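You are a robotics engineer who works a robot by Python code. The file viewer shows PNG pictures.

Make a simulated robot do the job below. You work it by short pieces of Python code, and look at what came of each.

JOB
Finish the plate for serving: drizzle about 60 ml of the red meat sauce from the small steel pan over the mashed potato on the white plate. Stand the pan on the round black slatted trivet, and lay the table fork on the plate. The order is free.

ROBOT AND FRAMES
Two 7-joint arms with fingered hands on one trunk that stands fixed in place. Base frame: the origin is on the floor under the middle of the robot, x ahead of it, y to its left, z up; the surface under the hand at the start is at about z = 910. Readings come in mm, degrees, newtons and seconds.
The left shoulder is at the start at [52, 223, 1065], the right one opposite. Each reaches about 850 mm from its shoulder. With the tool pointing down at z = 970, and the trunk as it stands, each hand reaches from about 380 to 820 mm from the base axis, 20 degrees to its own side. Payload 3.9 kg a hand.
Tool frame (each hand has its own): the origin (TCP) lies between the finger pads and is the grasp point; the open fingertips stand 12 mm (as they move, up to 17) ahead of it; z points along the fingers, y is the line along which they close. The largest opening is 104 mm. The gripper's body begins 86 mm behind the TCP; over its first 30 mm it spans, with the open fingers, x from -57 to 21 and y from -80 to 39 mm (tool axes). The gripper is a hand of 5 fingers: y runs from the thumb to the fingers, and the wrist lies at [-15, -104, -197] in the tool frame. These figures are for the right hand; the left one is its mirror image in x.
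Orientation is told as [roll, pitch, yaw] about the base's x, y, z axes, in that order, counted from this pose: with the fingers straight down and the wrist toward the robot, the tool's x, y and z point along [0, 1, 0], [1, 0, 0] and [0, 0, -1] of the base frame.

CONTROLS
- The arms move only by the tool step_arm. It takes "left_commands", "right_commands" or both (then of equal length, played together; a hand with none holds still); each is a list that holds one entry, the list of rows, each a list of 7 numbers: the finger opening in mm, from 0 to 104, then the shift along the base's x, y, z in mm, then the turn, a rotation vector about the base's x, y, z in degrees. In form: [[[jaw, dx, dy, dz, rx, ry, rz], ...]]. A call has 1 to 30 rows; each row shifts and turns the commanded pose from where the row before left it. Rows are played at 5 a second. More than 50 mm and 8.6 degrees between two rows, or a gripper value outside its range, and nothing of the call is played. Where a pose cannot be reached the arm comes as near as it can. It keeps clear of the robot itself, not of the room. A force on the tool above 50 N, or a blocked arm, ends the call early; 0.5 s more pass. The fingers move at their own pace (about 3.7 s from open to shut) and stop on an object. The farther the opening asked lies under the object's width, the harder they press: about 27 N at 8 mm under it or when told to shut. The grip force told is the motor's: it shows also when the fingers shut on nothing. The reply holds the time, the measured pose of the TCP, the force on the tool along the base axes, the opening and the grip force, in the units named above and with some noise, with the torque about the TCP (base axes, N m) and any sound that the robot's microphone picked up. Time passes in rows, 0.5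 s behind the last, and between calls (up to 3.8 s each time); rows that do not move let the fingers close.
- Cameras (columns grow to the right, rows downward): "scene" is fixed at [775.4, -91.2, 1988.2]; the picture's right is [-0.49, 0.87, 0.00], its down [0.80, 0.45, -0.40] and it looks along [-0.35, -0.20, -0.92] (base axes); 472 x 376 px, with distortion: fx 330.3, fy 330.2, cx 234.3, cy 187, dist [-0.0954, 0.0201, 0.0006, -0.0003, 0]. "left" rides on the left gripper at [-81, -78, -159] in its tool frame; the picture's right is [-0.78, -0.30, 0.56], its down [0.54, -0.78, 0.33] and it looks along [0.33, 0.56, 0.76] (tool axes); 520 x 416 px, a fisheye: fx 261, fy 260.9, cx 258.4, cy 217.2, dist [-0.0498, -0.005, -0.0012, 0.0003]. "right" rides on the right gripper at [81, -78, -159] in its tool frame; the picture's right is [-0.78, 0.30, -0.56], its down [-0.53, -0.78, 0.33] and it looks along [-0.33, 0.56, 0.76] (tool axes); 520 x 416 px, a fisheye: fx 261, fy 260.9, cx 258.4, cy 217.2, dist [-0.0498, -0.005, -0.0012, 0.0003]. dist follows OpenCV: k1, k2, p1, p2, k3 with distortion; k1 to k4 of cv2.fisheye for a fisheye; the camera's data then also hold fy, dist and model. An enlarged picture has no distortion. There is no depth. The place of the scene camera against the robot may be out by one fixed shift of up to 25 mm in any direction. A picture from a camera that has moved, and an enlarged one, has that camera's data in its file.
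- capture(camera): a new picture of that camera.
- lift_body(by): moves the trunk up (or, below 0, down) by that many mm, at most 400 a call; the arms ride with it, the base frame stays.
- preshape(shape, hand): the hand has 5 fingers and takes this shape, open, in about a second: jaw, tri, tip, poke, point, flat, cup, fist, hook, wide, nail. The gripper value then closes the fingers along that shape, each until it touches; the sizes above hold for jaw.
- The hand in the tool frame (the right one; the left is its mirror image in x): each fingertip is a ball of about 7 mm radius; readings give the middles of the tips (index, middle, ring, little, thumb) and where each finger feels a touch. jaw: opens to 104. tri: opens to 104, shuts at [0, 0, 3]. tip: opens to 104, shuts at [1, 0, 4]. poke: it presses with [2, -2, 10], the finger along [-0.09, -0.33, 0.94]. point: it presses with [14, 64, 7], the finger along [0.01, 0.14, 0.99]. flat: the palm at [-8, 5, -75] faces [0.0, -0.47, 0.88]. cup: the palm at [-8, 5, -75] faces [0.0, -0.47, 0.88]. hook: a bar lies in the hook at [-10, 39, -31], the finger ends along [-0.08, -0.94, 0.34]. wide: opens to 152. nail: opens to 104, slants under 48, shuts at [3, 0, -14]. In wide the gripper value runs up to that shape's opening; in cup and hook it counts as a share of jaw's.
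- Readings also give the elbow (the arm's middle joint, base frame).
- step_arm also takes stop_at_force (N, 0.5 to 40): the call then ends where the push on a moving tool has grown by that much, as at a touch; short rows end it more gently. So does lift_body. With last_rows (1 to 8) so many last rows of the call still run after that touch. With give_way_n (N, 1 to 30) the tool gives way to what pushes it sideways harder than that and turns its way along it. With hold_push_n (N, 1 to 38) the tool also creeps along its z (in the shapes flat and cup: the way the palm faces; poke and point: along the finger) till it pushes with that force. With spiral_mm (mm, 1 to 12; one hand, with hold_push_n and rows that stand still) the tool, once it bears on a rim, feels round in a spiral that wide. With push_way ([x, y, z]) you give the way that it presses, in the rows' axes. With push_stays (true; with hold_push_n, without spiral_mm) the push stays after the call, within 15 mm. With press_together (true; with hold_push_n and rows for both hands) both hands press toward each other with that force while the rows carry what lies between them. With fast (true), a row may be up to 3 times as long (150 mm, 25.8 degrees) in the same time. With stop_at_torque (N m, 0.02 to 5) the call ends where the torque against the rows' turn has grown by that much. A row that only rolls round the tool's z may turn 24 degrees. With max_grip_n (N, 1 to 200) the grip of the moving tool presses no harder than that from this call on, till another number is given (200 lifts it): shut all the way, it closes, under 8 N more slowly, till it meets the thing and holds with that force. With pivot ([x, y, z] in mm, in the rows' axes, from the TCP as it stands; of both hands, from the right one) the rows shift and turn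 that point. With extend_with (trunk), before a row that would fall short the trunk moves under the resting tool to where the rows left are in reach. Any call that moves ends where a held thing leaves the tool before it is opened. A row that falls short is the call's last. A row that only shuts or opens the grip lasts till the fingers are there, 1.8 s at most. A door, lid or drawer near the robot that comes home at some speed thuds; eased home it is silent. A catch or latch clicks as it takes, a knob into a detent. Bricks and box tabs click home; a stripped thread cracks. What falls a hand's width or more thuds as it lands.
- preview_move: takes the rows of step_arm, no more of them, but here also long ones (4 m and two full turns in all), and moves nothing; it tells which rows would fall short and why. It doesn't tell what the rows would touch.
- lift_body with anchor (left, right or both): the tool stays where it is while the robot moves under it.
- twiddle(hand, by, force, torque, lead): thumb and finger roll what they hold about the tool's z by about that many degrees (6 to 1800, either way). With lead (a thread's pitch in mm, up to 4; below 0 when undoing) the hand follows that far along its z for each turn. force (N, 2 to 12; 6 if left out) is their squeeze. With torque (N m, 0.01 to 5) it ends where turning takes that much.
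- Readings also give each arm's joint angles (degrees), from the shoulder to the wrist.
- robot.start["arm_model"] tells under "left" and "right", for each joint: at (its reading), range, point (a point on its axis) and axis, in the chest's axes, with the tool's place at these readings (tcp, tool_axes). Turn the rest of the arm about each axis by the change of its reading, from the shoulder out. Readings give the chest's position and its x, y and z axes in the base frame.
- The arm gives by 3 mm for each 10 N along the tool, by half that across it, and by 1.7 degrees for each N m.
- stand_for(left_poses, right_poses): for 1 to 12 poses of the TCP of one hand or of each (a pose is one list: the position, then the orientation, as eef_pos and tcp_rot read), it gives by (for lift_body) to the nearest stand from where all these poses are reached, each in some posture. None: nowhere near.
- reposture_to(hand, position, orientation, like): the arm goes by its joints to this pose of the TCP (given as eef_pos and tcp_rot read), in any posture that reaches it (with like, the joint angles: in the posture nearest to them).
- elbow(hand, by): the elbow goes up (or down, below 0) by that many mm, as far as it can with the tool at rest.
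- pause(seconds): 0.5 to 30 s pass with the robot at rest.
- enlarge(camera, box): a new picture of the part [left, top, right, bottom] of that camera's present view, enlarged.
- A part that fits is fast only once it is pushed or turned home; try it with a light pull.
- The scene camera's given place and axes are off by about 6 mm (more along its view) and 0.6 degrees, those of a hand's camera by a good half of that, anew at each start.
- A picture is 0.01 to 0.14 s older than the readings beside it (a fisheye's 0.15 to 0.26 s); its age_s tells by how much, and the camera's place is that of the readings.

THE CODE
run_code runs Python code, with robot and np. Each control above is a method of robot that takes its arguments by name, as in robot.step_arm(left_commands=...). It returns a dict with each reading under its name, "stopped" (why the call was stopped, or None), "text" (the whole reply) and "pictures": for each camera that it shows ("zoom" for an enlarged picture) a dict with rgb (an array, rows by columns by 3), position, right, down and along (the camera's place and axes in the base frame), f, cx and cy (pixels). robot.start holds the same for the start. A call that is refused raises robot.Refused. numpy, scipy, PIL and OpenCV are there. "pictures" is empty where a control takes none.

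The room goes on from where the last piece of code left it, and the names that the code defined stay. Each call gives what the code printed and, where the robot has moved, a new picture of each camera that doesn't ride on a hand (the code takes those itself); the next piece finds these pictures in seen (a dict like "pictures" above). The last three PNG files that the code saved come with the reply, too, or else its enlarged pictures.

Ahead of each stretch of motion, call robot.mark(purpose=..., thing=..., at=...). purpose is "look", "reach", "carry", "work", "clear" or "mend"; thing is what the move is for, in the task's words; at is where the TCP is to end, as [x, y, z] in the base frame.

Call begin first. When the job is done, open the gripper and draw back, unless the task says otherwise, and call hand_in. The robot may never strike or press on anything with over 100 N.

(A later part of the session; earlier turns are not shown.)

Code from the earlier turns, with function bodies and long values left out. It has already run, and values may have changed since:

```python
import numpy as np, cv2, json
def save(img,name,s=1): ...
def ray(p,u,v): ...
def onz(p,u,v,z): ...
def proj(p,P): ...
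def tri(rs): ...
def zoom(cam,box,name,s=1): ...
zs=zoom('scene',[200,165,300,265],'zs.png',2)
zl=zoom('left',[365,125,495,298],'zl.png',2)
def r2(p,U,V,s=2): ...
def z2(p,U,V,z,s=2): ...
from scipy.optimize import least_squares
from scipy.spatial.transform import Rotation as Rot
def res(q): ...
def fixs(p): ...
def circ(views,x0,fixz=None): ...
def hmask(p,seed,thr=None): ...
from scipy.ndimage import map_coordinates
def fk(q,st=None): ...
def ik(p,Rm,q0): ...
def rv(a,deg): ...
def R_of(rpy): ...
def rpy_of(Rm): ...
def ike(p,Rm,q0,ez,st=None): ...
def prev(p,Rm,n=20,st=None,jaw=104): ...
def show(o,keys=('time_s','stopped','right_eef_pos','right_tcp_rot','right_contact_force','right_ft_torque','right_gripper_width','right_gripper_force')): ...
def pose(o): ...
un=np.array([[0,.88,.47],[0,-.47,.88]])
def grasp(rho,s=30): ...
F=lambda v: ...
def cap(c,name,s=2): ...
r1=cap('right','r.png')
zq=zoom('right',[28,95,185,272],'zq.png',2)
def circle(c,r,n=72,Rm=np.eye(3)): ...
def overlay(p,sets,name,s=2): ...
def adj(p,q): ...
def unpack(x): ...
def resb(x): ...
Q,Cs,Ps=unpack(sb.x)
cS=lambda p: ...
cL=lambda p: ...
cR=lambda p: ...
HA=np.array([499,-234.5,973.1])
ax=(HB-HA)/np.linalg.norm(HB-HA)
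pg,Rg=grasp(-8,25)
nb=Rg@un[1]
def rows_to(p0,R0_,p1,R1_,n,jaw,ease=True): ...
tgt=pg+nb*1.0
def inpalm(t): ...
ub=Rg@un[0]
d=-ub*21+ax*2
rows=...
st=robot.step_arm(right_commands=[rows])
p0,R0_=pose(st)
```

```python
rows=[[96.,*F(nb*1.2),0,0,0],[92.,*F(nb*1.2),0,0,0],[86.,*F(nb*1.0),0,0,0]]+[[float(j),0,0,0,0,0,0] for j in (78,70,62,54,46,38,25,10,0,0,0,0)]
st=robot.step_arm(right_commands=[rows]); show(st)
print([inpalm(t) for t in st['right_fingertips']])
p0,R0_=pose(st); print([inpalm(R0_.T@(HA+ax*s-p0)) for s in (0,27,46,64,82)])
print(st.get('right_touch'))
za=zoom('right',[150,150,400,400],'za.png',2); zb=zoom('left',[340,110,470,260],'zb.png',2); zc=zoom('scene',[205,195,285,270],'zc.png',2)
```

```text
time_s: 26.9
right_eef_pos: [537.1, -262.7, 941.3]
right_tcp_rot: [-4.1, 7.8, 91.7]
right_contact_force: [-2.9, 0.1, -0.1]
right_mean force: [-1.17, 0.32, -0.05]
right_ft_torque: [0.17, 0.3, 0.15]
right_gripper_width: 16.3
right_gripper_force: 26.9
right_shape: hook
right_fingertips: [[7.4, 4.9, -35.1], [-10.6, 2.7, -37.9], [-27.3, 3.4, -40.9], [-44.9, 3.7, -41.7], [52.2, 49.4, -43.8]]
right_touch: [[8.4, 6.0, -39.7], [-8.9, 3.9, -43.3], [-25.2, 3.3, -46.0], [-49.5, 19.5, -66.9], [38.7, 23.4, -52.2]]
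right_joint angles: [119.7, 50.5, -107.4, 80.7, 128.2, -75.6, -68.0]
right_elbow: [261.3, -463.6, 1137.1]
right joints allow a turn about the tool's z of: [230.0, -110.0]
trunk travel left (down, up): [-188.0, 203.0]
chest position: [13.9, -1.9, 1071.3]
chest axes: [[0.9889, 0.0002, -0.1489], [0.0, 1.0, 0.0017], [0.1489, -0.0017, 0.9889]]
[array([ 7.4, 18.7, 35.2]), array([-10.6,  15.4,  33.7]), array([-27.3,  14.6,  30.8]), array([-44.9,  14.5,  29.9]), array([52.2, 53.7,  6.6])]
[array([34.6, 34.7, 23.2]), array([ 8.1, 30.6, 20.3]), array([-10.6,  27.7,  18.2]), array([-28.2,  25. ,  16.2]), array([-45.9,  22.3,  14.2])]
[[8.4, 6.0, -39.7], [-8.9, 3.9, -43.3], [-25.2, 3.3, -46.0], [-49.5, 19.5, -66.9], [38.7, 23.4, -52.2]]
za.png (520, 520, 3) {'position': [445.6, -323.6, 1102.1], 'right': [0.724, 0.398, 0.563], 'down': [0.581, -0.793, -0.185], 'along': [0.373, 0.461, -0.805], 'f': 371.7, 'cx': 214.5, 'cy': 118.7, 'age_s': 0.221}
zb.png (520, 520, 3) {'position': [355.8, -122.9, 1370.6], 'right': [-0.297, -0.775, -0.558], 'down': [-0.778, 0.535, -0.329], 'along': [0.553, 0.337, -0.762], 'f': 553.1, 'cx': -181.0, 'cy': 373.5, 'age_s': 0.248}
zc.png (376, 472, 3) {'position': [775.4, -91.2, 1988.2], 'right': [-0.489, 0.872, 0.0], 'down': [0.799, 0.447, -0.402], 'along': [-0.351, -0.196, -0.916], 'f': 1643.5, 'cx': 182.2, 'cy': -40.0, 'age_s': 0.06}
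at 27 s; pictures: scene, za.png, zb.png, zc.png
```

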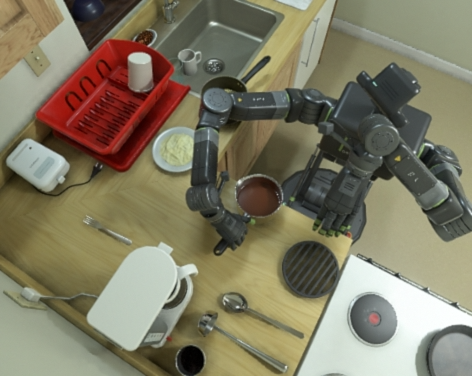

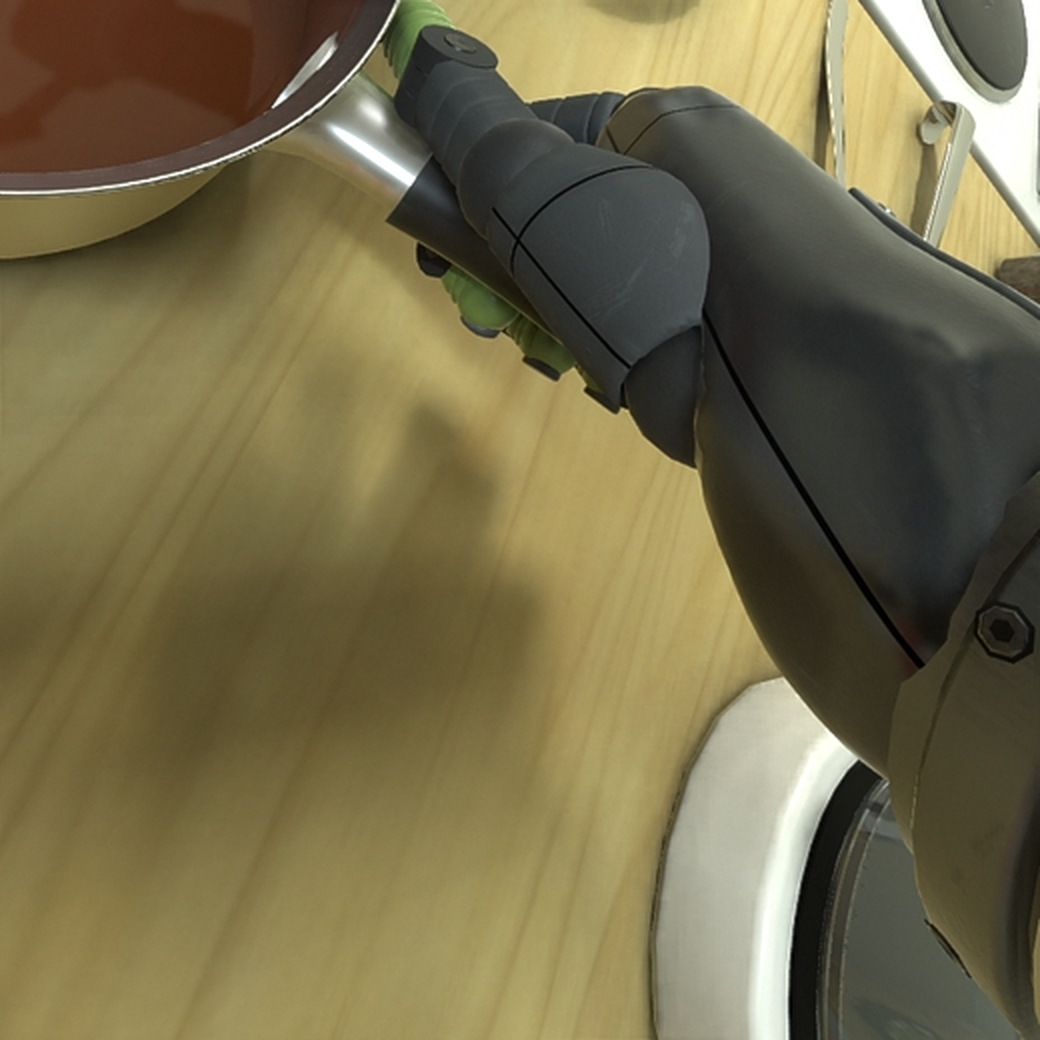

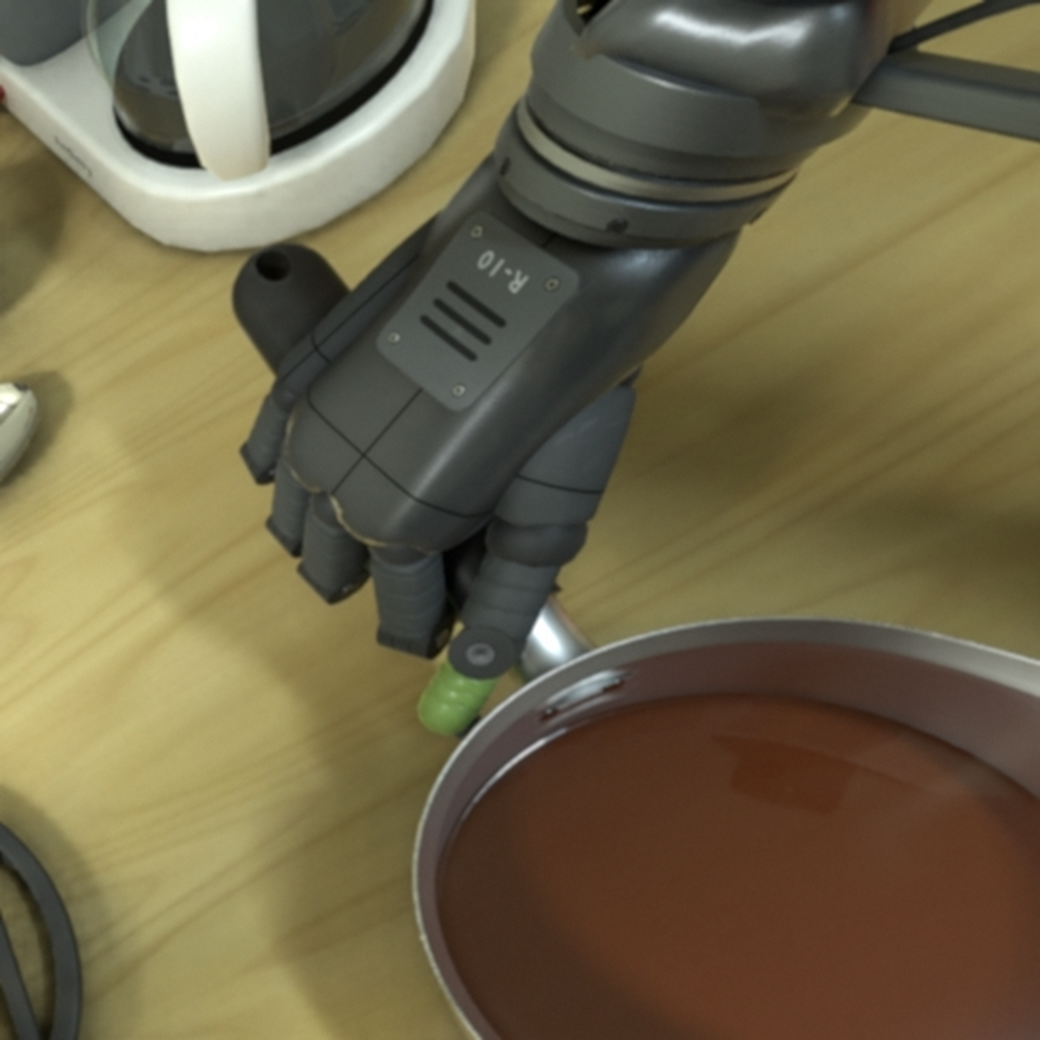

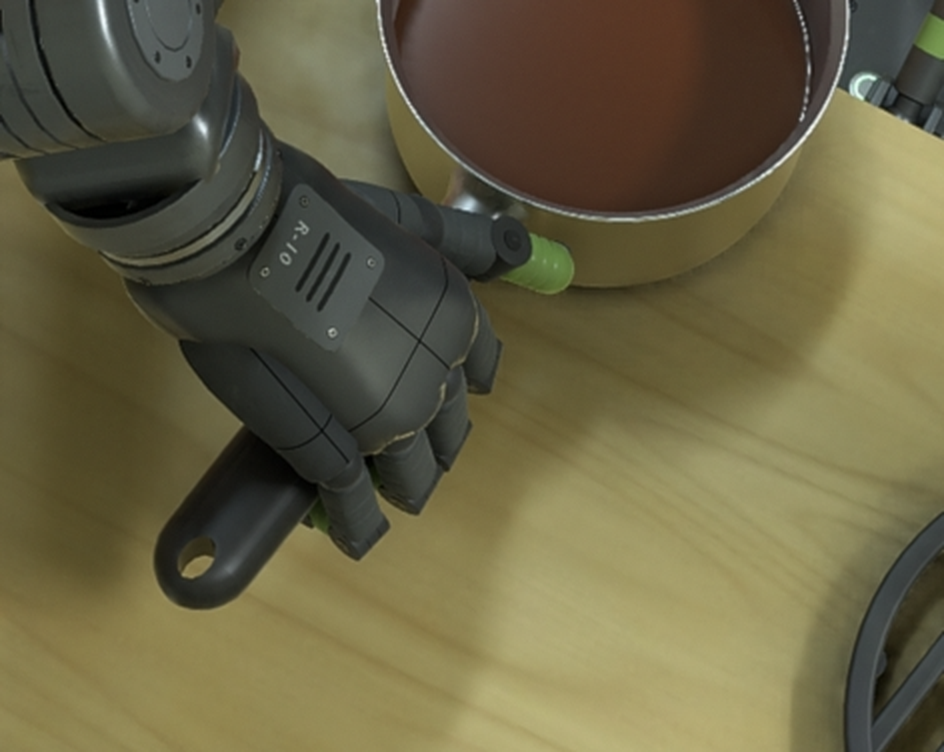

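```python
r2_=cap('right','r.png',2.5)
zs3=zoom('scene',[200,165,300,265],'zs.png',2)
zl3=zoom('left',[365,125,495,298],'zl.png',2)
print(tri([r2(cS(zc),197,557),r2(cL(zb),273,265)]))
```

```text
zs.png (376, 472, 3) {'position': [775.4, -91.2, 1988.2], 'right': [-0.489, 0.872, 0.0], 'down': [0.799, 0.447, -0.402], 'along': [-0.351, -0.196, -0.916], 'f': 1233.3, 'cx': 176.6, 'cy': 82.4, 'age_s': 0.06}
zl.png (520, 520, 3) {'position': [355.8, -122.9, 1370.6], 'right': [-0.297, -0.775, -0.558], 'down': [-0.778, 0.535, -0.329], 'along': [0.553, 0.337, -0.762], 'f': 458.4, 'cx': -200.2, 'cy': 280.4, 'age_s': 0.248}
(array([ 620.5, -251.1, 1023.6]), [2.178657264013509, 2.178657264013416])
at 27 s; pictures: r.png, zs.png, zl.png
```

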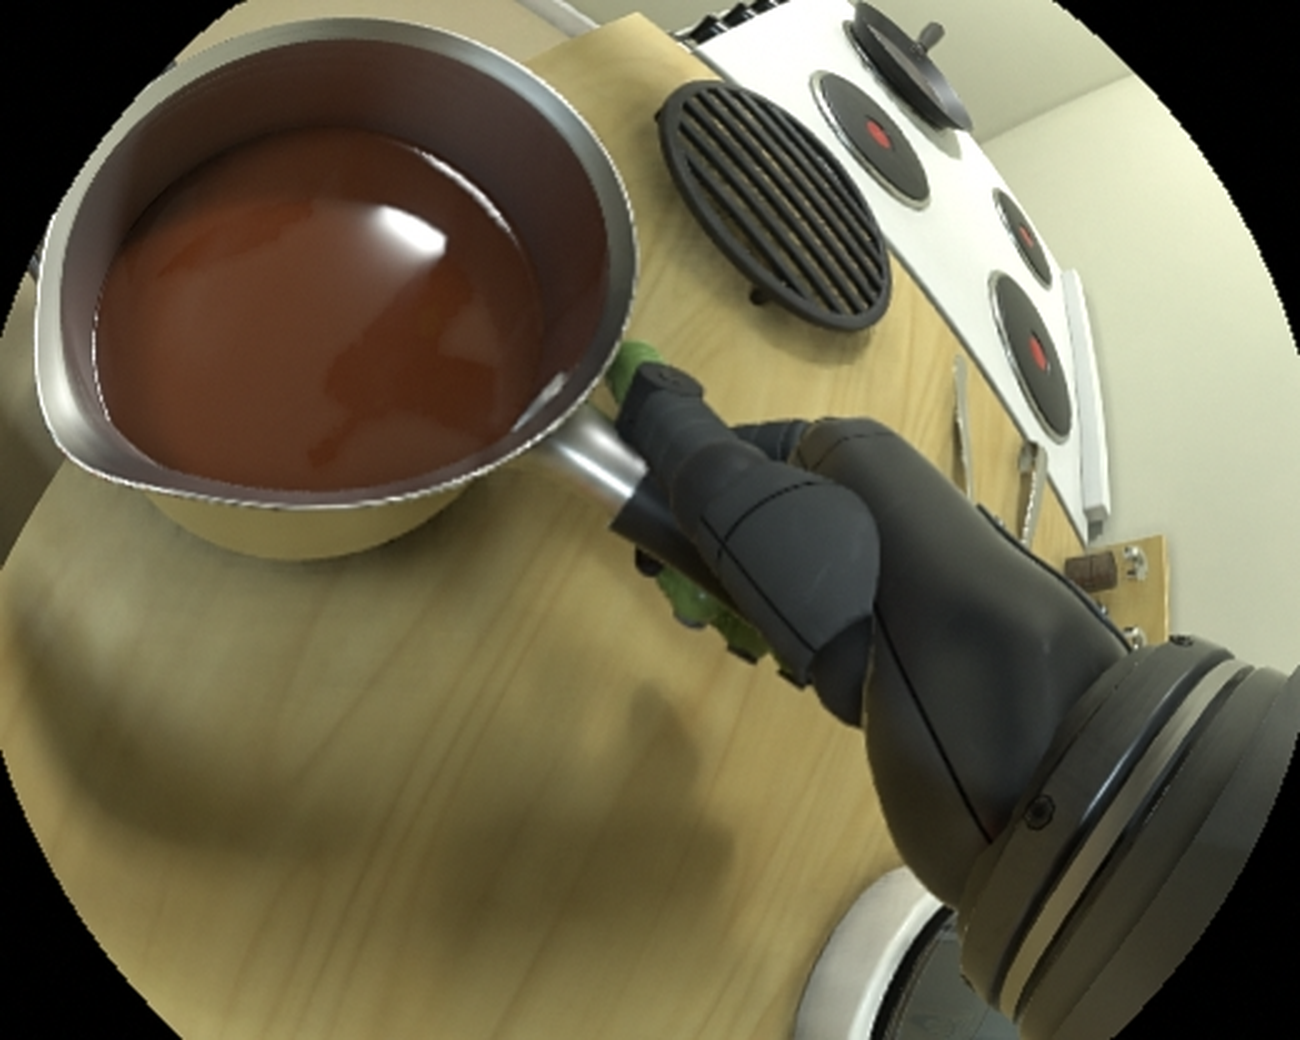

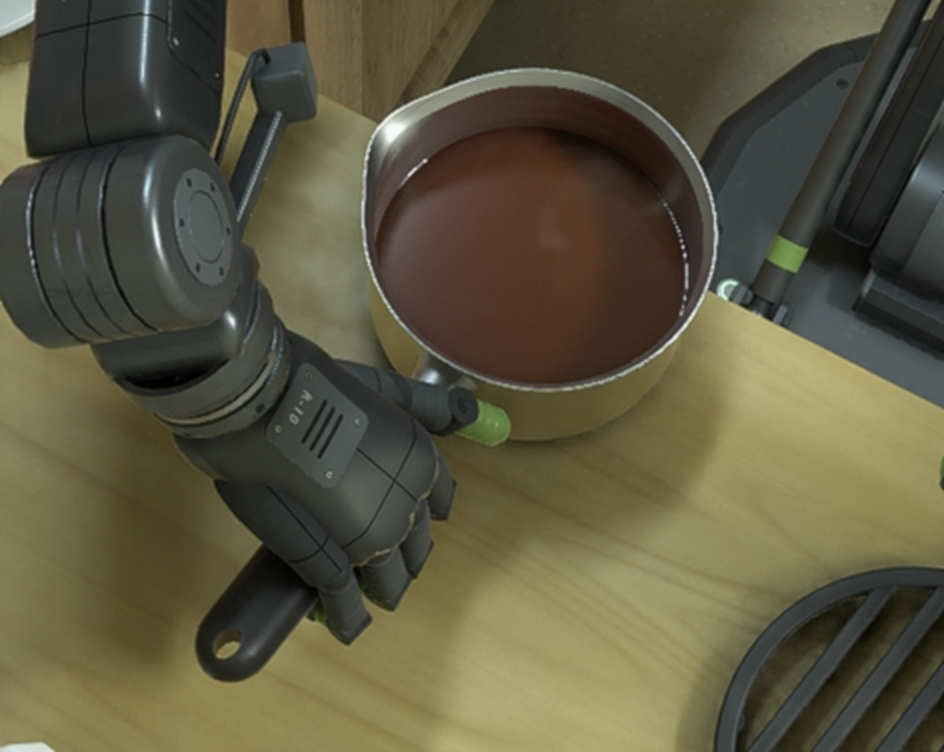

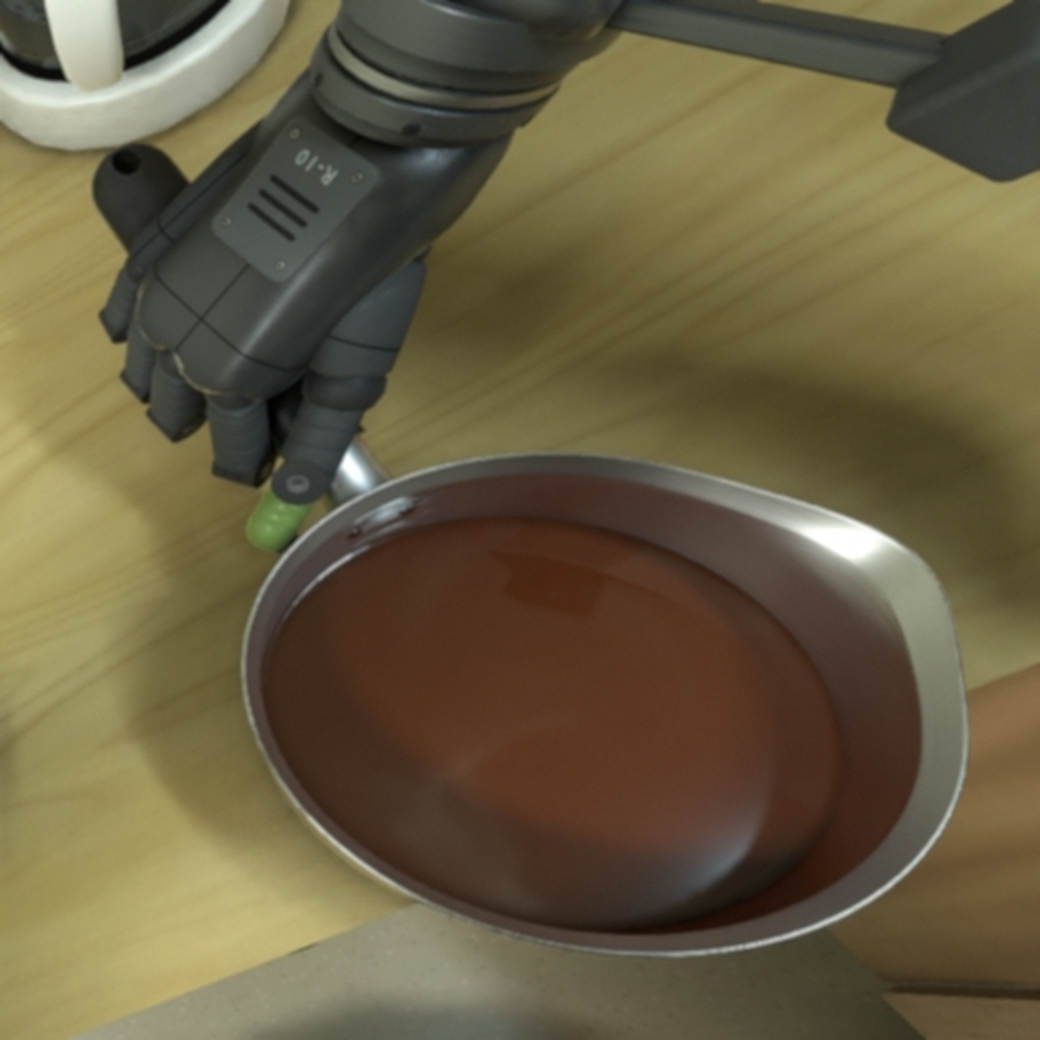

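```python
robot.mark(purpose='carry',thing='small steel pan',at=[510,-620,1030])
w=np.diff((lambda s:s*s*(3-2*s))(np.linspace(0,1,9)))
rows=[[0.,0,0,float(9*k),0,float(5*k),0] for k in w]+[[0.]*7]*5
st=robot.step_arm(right_commands=[rows]); show(st)
print([inpalm(t) for t in st['right_fingertips']])
r3=cap('right','r.png',2.5)
zs4=zoom('scene',[200,165,300,265],'zs.png',2)
zl4=zoom('left',[365,125,495,298],'zl.png',2)
```

```text
time_s: 30.1
right_eef_pos: [536.6, -264.4, 948.6]
right_tcp_rot: [-0.1, 7.7, 92.1]
right_contact_force: [-1.5, 0.5, -5.1]
right_mean force: [-1.62, -0.16, -4.42]
right_ft_torque: [0.1, -0.28, 0.08]
right_gripper_width: 8.1
right_gripper_force: 27.1
right_shape: hook
right_fingertips: [[7.0, -6.4, -43.9], [-10.8, -2.2, -43.8], [-26.9, -4.3, -49.3], [-42.9, -4.9, -51.4], [49.9, 49.2, -43.8]]
right_touch: [[7.6, -1.8, -47.1], [-9.5, -0.7, -47.9], [-26.3, -3.4, -53.6], [-48.1, 13.3, -74.4], [37.7, 23.7, -50.9]]
right_joint angles: [119.2, 48.0, -106.9, 75.8, 130.4, -80.5, -67.8]
right_elbow: [272.6, -453.3, 1144.4]
right joints allow a turn about the tool's z of: [240.0, -100.0]
trunk travel left (down, up): [-188.0, 203.0]
chest position: [14.4, -2.0, 1071.3]
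chest axes: [[0.9888, 0.0003, -0.1494], [0.0, 1.0, 0.0018], [0.1494, -0.0018, 0.9888]]
[array([ 7. ,  4.6, 32.7]), array([-10.8,   8.3,  30.8]), array([-26.9,   3.9,  27. ]), array([-42.9,   2.4,  25.4]), array([49.9, 53.6,  6.7])]
zs.png (376, 472, 3) {'position': [775.4, -91.2, 1988.2], 'right': [-0.489, 0.872, 0.0], 'down': [0.799, 0.447, -0.402], 'along': [-0.351, -0.196, -0.916], 'f': 1233.3, 'cx': 176.6, 'cy': 82.4, 'age_s': 0.087}
zl.png (520, 520, 3) {'position': [356.0, -122.8, 1370.5], 'right': [-0.297, -0.775, -0.558], 'down': [-0.778, 0.535, -0.328], 'along': [0.553, 0.337, -0.762], 'f': 458.4, 'cx': -200.2, 'cy': 280.4, 'age_s': 0.243}
at 30 s; pictures: scene, r.png, zs.png, zl.png
```

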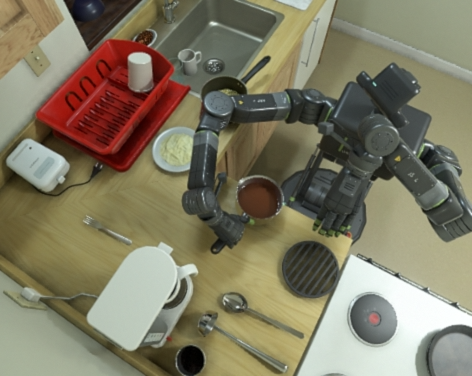

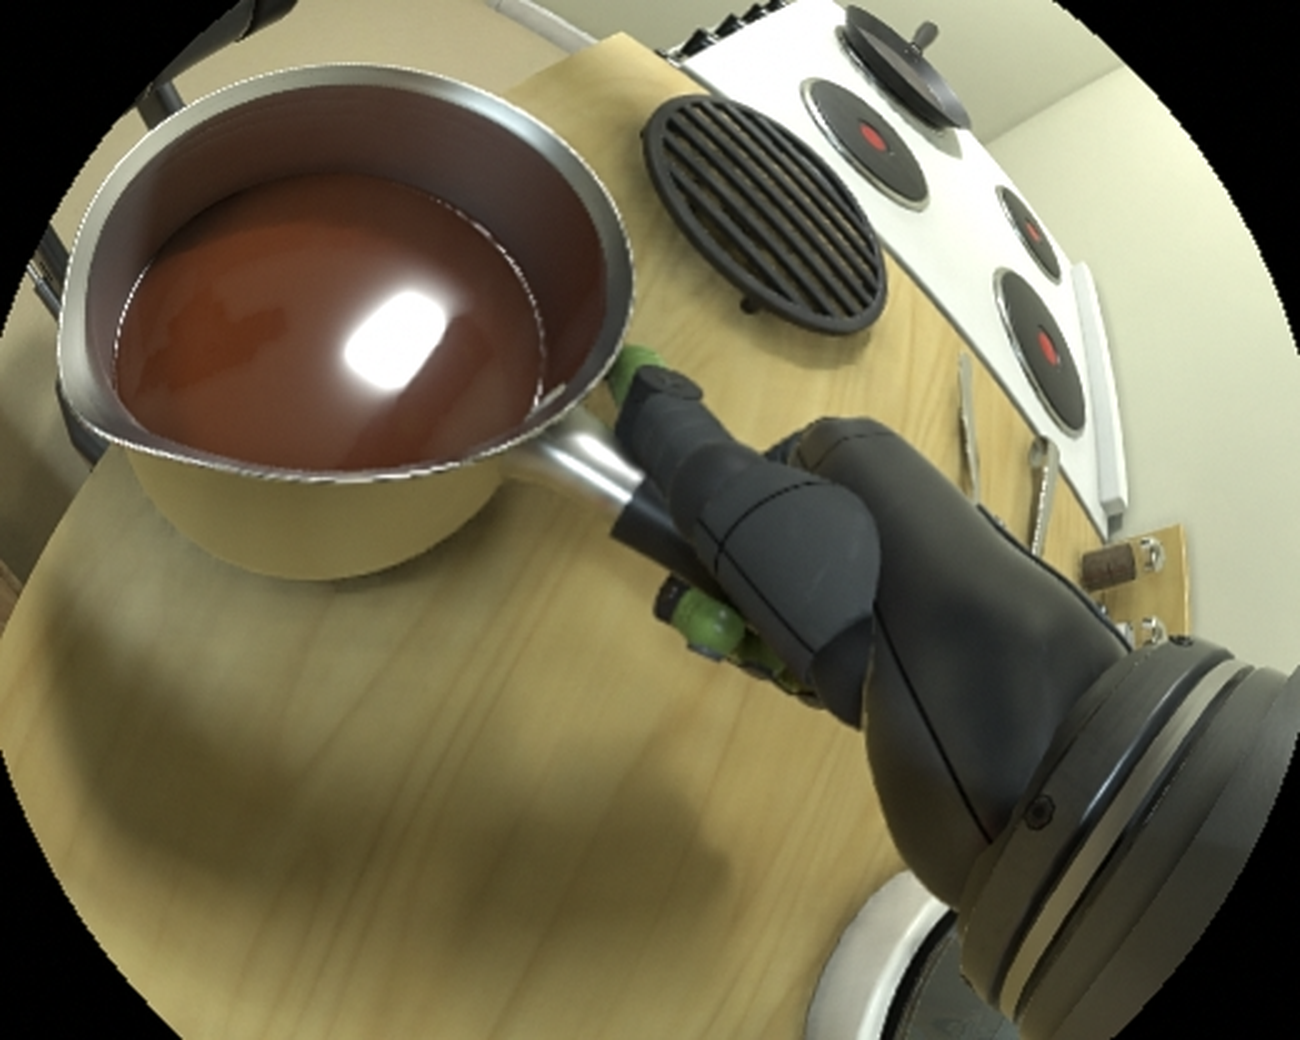

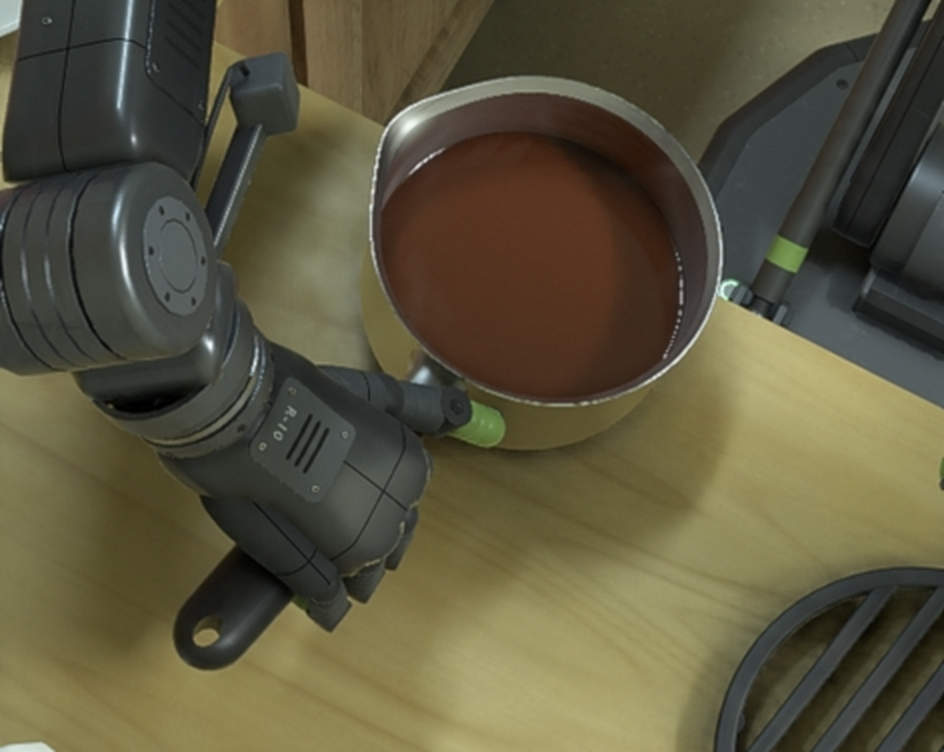

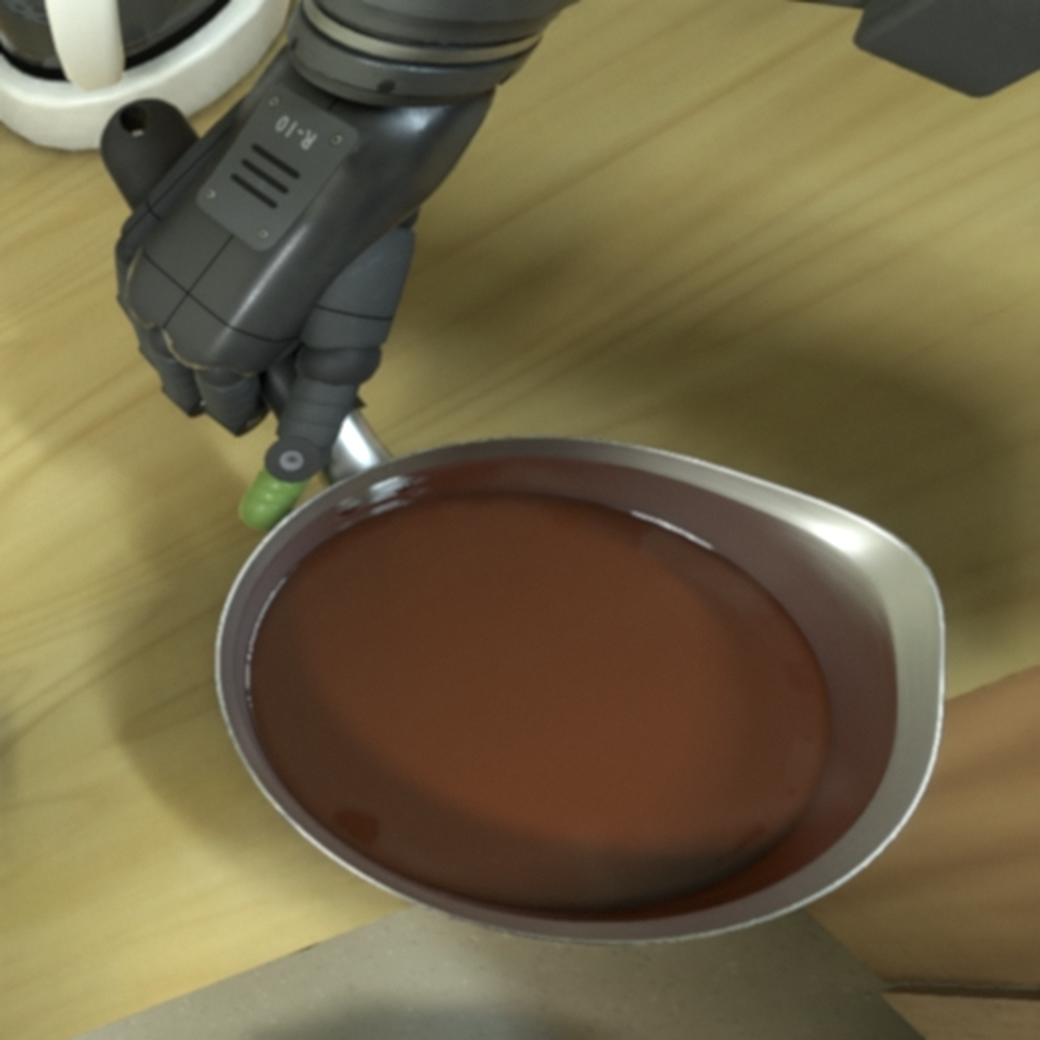

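```python
# pan frame: origin at rim centre, x toward handle, z up; spout at -y
def rimr(phi):
    d=np.degrees((phi+np.pi/2+np.pi)%(2*np.pi)-np.pi); return 74.9+8.0*np.exp(-(d/19.5)**2)
PH=np.linspace(-np.pi,np.pi,120,endpoint=False)
RIM=np.stack([rimr(PH)*np.cos(PH),rimr(PH)*np.sin(PH),0*PH],1)
Rp0=rv([0,0,1],-1.08);cp0=Cs[0,:3].copy(); HOLE=Rp0.T@(Ps[0]-cp0)
def curve_res(p_,P,uv):
    c=proj(p_,P); a=c; b=np.roll(c,-1,0); ab=b-a
    t=np.clip(((uv[:,None]-a)*ab).sum(2)/(ab**2).sum(1),0,1); q=a+t[...,None]*ab
    d=np.linalg.norm(uv[:,None]-q,axis=2); i=d.argmin(1); k=np.arange(len(uv))
    w_=uv-q[k,i]; return d[k,i]*np.sign(ab[i,0]*w_[:,1]-ab[i,1]*w_[:,0])
def fitpan(obs,holes,c,Rp):
    def f(x):
        Rm=Rot.from_rotvec(x[3:]).as_matrix()@Rp; P=c+x[:3]+RIM@Rm.T; r=[]
        for p_,s,uv in obs: r+=list(curve_res(p_,P,(np.array(uv,float)+.5)/s-.5))
        for p_,s,uv in holes: r+=list(proj(p_,c+x[:3]+Rm@HOLE)[0]-((np.array(uv)+.5)/s-.5))
        return np.array(r)
    r=least_squares(f,np.zeros(6),loss='soft_l1',x_scale=[1,1,1,.01,.01,.01])
    return c+r.x[:3],Rot.from_rotvec(r.x[3:]).as_matrix()@Rp,float(np.sqrt((r.fun**2).mean()))
def ridge(p_,c,Rp,w):
    g=cv2.GaussianBlur(p_['rgb'][...,2].astype(np.float32),(0,0),0.7)
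    uv=proj(p_,c+RIM@Rp.T); t=np.roll(uv,-1,0)-np.roll(uv,1,0); t/=np.linalg.norm(t,axis=1)[:,None]; n=np.stack([t[:,1],-t[:,0]],1)
    out=[]; s=np.arange(-w-2,w+2.01,.25)
    for a,tt,nn in zip(uv,t,n):
        if not(3<a[0]<g.shape[1]-4 and 3<a[1]<g.shape[0]-4): continue
        pr=np.mean([map_coordinates(g,(a+k*tt+s[:,None]*nn).T[::-1],order=1,mode='nearest') for k in (-2,-1,0,1,2)],0)
        rr=pr[8:-8]-np.maximum(pr[:-16],pr[16:]); i=rr.argmax()
        if rr[i]>12: out.append(a+s[8+i]*nn)
    return np.array(out)
def autofit(ps,holes,c,Rp,ws=(14,8,4,2.5)):
    for w in ws:
        obs=[(p_,1,ridge(p_,c,Rp,w)) for p_ in ps]; obs=[o for o in obs if len(o[2])]
        c,Rp,e=fitpan(obs,holes,c,Rp)
    return c,Rp,e,[len(o[2]) for o in obs]
eul=lambda Rm:Rot.from_matrix(Rm).as_euler('xyz',degrees=True)
c,Rp,e,n=autofit([cS(zs),cL(zl),cR(zq),cR(r1)],[(cS(zs),2,(259,678))],cp0,Rp0,(3,2)); print('start',c,eul(Rp),e,n)
c2,Rp2,e,n=autofit([cS(zs3),cL(zl3),cR(r2_)],[(cS(zs3),2,(228,643)),(cL(zl3),2,(125,161))],cp0,Rp0); print('shut',c2,eul(Rp2),e,n)
c3,Rp3,e,n=autofit([cS(zs4),cL(zl4),cR(r3)],[(cS(zs4),2,(207,632)),(cL(zl4),2,(133,119))],c2,Rp2); print('lift',c3,eul(Rp3),e,n)
c3b,Rp3b,e,n=autofit([cR(r3)],[],c3,Rp3,(3,2)); print('lift R only',c3b,eul(Rp3b),e,n)
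HND=np.array([Rp0.T@(HA+ax*s-cp0) for s in (0,27,46,64,82)])
p0,R0_=pose(st); print([inpalm(R0_.T@(c3+Rp3@h-p0)) for h in HND])
BOT=circle([0,0,-76],66)
print('lowest',(c3+BOT@Rp3.T)[(c3+BOT@Rp3.T)[:,2].argmin()])
overlay(cR(r3),[c3+RIM@Rp3.T,c3+BOT@Rp3.T],'o1.png',2.5)
```

```text
start [ 395.1 -231.8  987.9] [-0.1  0.4 -1.3] 0.6099658286871893 [114, 89, 94, 61]
shut [ 393.6 -234.1  986.7] [ 1.6 -1.6 -4.3] 1.4941119102635425 [114, 75, 83]
lift [ 398.7 -227.4  992.1] [-3.8 -4.2 -8.2] 1.2245855314830503 [83, 90, 102]
lift R only [ 400.  -228.4  993.9] [-5.3 -4.5 -8.1] 0.32618176824105605 [102]
[array([33.2, 27.2, 25.7]), array([ 7.9, 18.8, 21.2]), array([-9.8, 12.9, 18.1]), array([-26.7,   7.4,  15.1]), array([-43.5,   1.8,  12.1])]
lowest [ 359.8 -184.1  910. ]
at 30 s; pictures: o1.png
```

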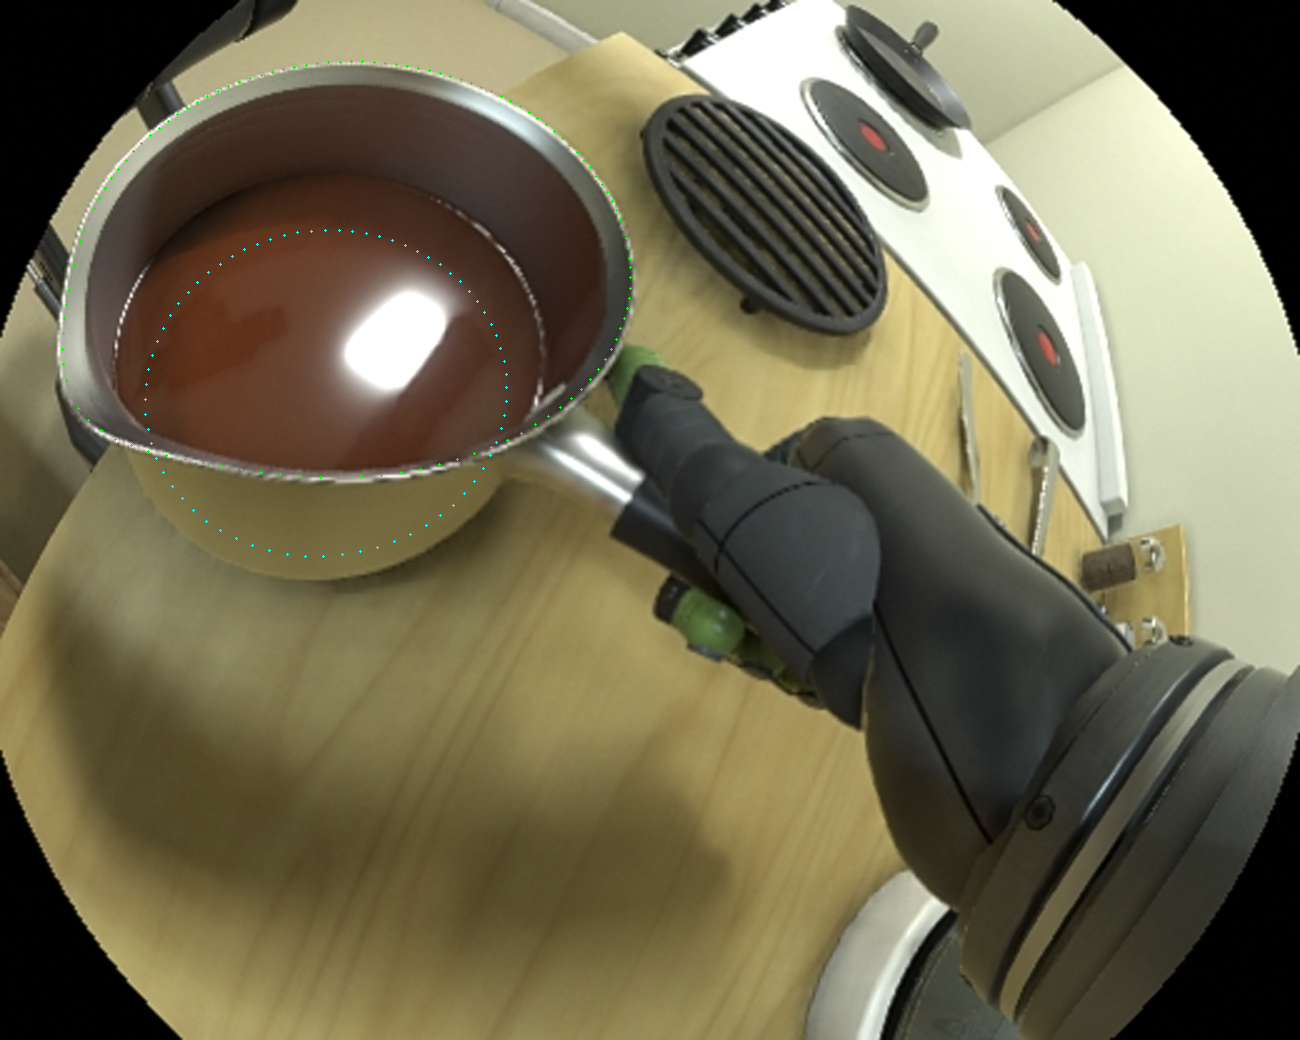

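```python
def brief(o):
    print('t',o['time_s'],'pos',o['right_eef_pos'],o['right_tcp_rot'],'F',o['right_contact_force'],'mean',o.get('right_mean force'),'T',o['right_ft_torque'],'w',o['right_gripper_width'],o['right_gripper_force'],'elbow',o['right_elbow'],'stop',o['stopped'])
    for l in o['text'].split('\n'):
        if not l.startswith(('left','right_','chest','trunk','time','right joints')): print('   >>',l)
def track(o,ws=(12,6,3,2),pr=True):
    global PinT,pic,cN,RN
    pic=robot.capture(camera='right')['pictures']['right']; p0,R0_=pose(o)
    cN,RN,e,n=autofit([cR(pic)],[],p0+R0_@PinT[0],R0_@PinT[1],ws)
    new=(R0_.T@(cN-p0),R0_.T@RN); dr=np.degrees(Rot.from_matrix(PinT[1].T@new[1]).as_rotvec()); PinT=new
    if pr: print('pan',cN,eul(RN),'fit',round(e,2),n,'in-hand',new[0],'turn',dr,'low',round((cN+BOT@RN.T)[:,2].min(),1))
p0,R0_=pose(st); PinT=(R0_.T@(c3b-p0),R0_.T@Rp3b)
st=robot.pause(seconds=1.5); brief(st); track(st)
print([inpalm(t) for t in st['right_fingertips']],st['right_touch'])
```

```text
t 31.6 pos [536.6, -264.2, 948.7] [0.1, 7.5, 92.0] F [-1.4, 1.0, -3.9] mean [-1.46, 0.5, -4.32] T [0.14, -0.19, 0.01] w 5.6 26.8 elbow [273.5, -452.9, 1147.3] stop None
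pan [ 400.4 -227.3  994.6] [-6.4 -4.5 -9.3] fit 0.36 [102] in-hand [134.9  35.3 -50.7] turn [-1.3 -0.2 -1. ] low 910.3
[array([ 6. ,  3.2, 31.1]), array([-10.4,   6. ,  30.9]), array([-25.8,   3.4,  26.2]), array([-43. ,   0.2,  23.6]), array([49.9, 53.6,  6.7])] [[10.7, 21.7, -51.4], [-9.3, -2.9, -49.4], [-25.6, -3.2, -53.5], [-42.2, -4.6, -58.4], [37.8, 22.8, -50.8]]
at 32 s; pictures: scene
```

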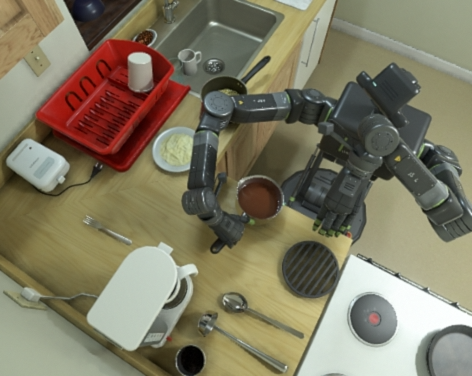

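```python
def ease(n): s=np.linspace(0,1,n+1); return s*s*(3-2*s)
def path_rows(poses,jaw):
    return [[float(jaw),*F(b[0]-a[0]),*F(np.degrees(Rot.from_matrix(b[1]@a[1].T).as_rotvec()))] for a,b in zip(poses[:-1],poses[1:])]
def tool_of(c,Rp): Rt=Rp@PinT[1].T; return np.array(c,float)-Rt@PinT[0],Rt
def E(e): return Rot.from_euler('xyz',e,degrees=True).as_matrix()
def pan_rows(c1,e1_,n):
    e0=eul(RN); return path_rows([tool_of(cN+(np.array(c1)-cN)*s,E(e0+(np.array(e1_)-e0)*s)) for s in ease(n)],0)
rows=pan_rows(cN+[3,-8,18],[5,-1,-9.3],12)+[[0.]*7]*5
st=robot.step_arm(right_commands=[rows]); brief(st); track(st,(25,14,8,4,2))
print([inpalm(t) for t in st['right_fingertips']],st['right_touch'])
overlay(cR(pic),[cN+RIM@RN.T],'o1.png',2)
zs5=zoom('scene',[190,155,300,265],'zs.png',2)
```

```text
t 35.4 pos [540.1, -259.3, 954.1] [0.3, -3.5, 92.6] F [-0.6, 0.8, -7.0] mean [-0.04, 0.61, -7.16] T [0.01, -0.76, -0.1] w 2.5 27.1 elbow [269.6, -458.7, 1127.4] stop None
pan [ 419.3 -253.1 1029.9] [ -9.4 -17.4  -0. ] fit 1.13 [39] in-hand [120.8  16.3 -74.3] turn [-12.1 -15.7   8.5] low 936.1
[array([ 6.9, -1.2, 30.1]), array([-10.5,   0.8,  28.5]), array([-27.3,  -3.6,  26. ]), array([-42.9,  -1.6,  20.9]), array([39.3, 56.4,  4.5])] [[10.5, 19.4, -49.9], [-9.2, -6.3, -52.9], [-25.4, -7.4, -58.2], [-40.6, -7.1, -61.7], None]
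zs.png (376, 472, 3) {'position': [775.4, -91.2, 1988.2], 'right': [-0.489, 0.872, 0.0], 'down': [0.799, 0.447, -0.402], 'along': [-0.351, -0.196, -0.916], 'f': 1121.6, 'cx': 199.1, 'cy': 109.0, 'age_s': 0.056}
at 35 s; pictures: scene, o1.png, zs.png
```

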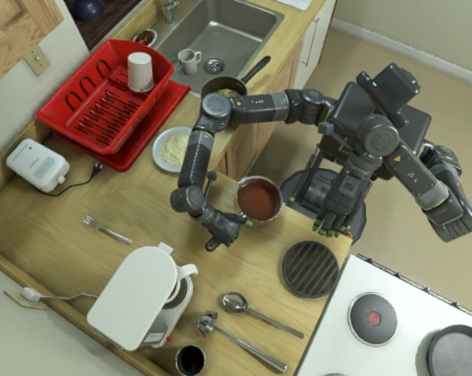

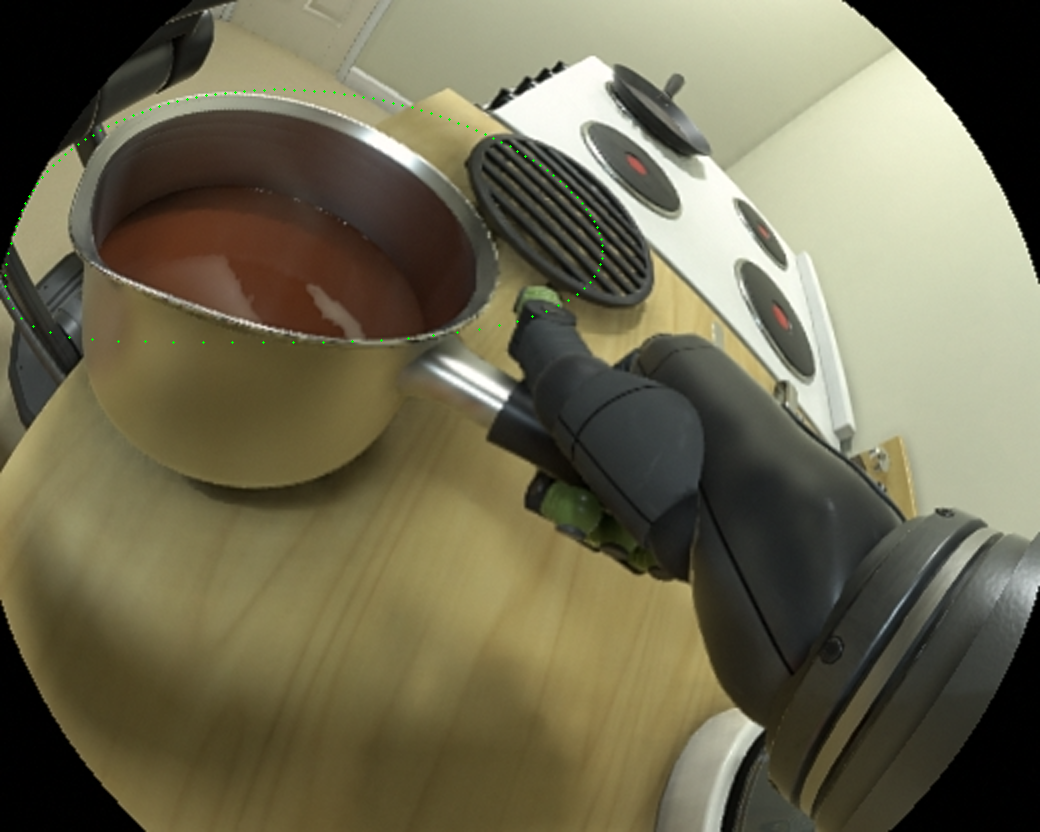

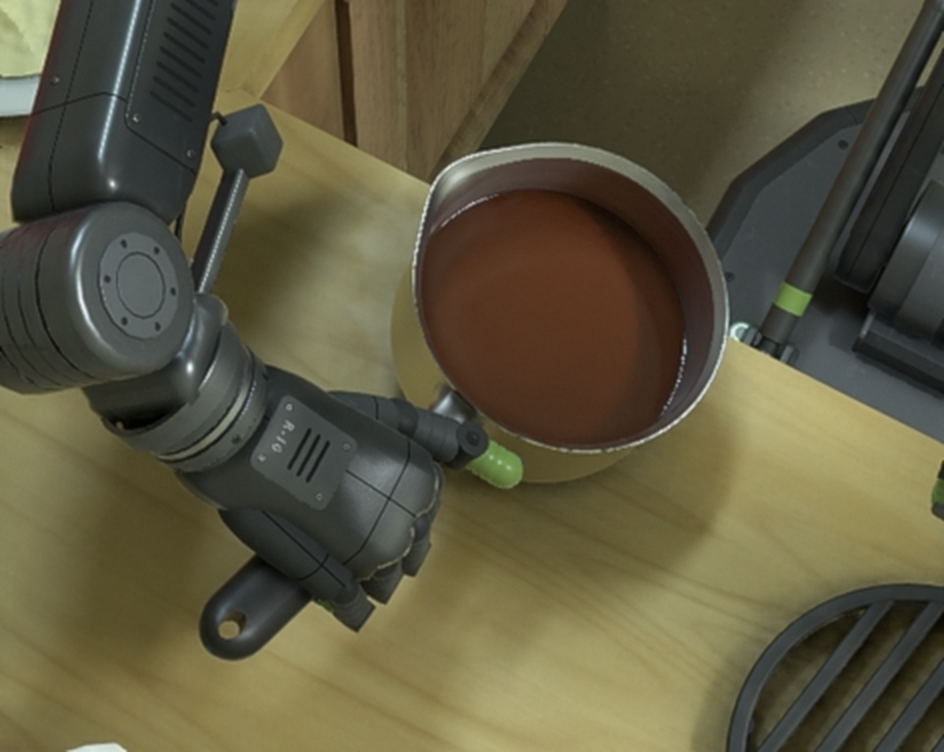

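```python
obs=[(cR(pic),2,[(72,225),(85,170),(130,122),(220,94),(320,108),(410,150),(470,205),(498,265),(480,312),(440,333),(370,343),(280,335),(200,311),(130,283),(85,260)]),
(cS(zs5),2,[(540,143),(620,158),(690,212),(727,300),(705,385),(640,440),(570,451),(490,425),(435,355),(415,270),(425,205),(440,170),(475,153)])]
cN,RN,e=fitpan(obs,[(cS(zs5),2,(230,627))],c3,Rp3);print(cN,eul(RN),e)
cN,RN,e,n=autofit([cR(pic)],[],cN,RN,(3,2));print(cN,eul(RN),e,n)
p0,R0_=pose(st); PinT=(R0_.T@(cN-p0),R0_.T@RN)
BOT=circle([0,0,-76],68)
B=cN+BOT@RN.T; print('low',B[B[:,2].argmin()])
print([inpalm(R0_.T@(cN+RN@h-p0)) for h in HND])
print('pan down in palm',(-PinT[1][:,2])[0],un@(-PinT[1][:,2])*100)
print([inpalm(t) for t in st['right_touch'] if t])
zl5=zoom('left',[345,110,495,298],'zl.png',2)
za=zoom('right',[170,150,380,330],'za.png',2)
```

```text
[ 406.9 -226.3  997.6] [-10.2  -6.4 -13.6] 1.3592848066428573
[ 407.8 -225.5  997.4] [-10.7  -6.2 -13.2] 0.2897906638440756 [69]
low [ 393.9 -177.3  908.6]
[array([30.4, 21.7, 28.3]), array([ 5.8, 12.5, 22. ]), array([-11.6,   6.1,  17.6]), array([-28. ,  -0. ,  13.4]), array([-44.4,  -6.1,   9.3])]
pan down in palm -0.05722678056313012 [21.8 97.2]
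[array([10.5, 24.5, 15.3]), array([-9.2,  0.4, 24.8]), array([-25.4,  -3. ,  20.6]), array([-40.6,  -4.4,  17.4])]
zl.png (520, 520, 3) {'position': [356.3, -122.9, 1370.5], 'right': [-0.297, -0.775, -0.558], 'down': [-0.778, 0.535, -0.328], 'along': [0.553, 0.337, -0.762], 'f': 402.8, 'cx': -140.0, 'cy': 304.2, 'age_s': 0.245}
za.png (520, 520, 3) {'position': [465.0, -351.1, 1107.1], 'right': [0.767, 0.297, 0.569], 'down': [0.568, -0.728, -0.385], 'along': [0.3, 0.618, -0.727], 'f': 551.9, 'cx': 212.2, 'cy': 197.3, 'age_s': 0.218}
at 35 s; pictures: zl.png, za.png
```

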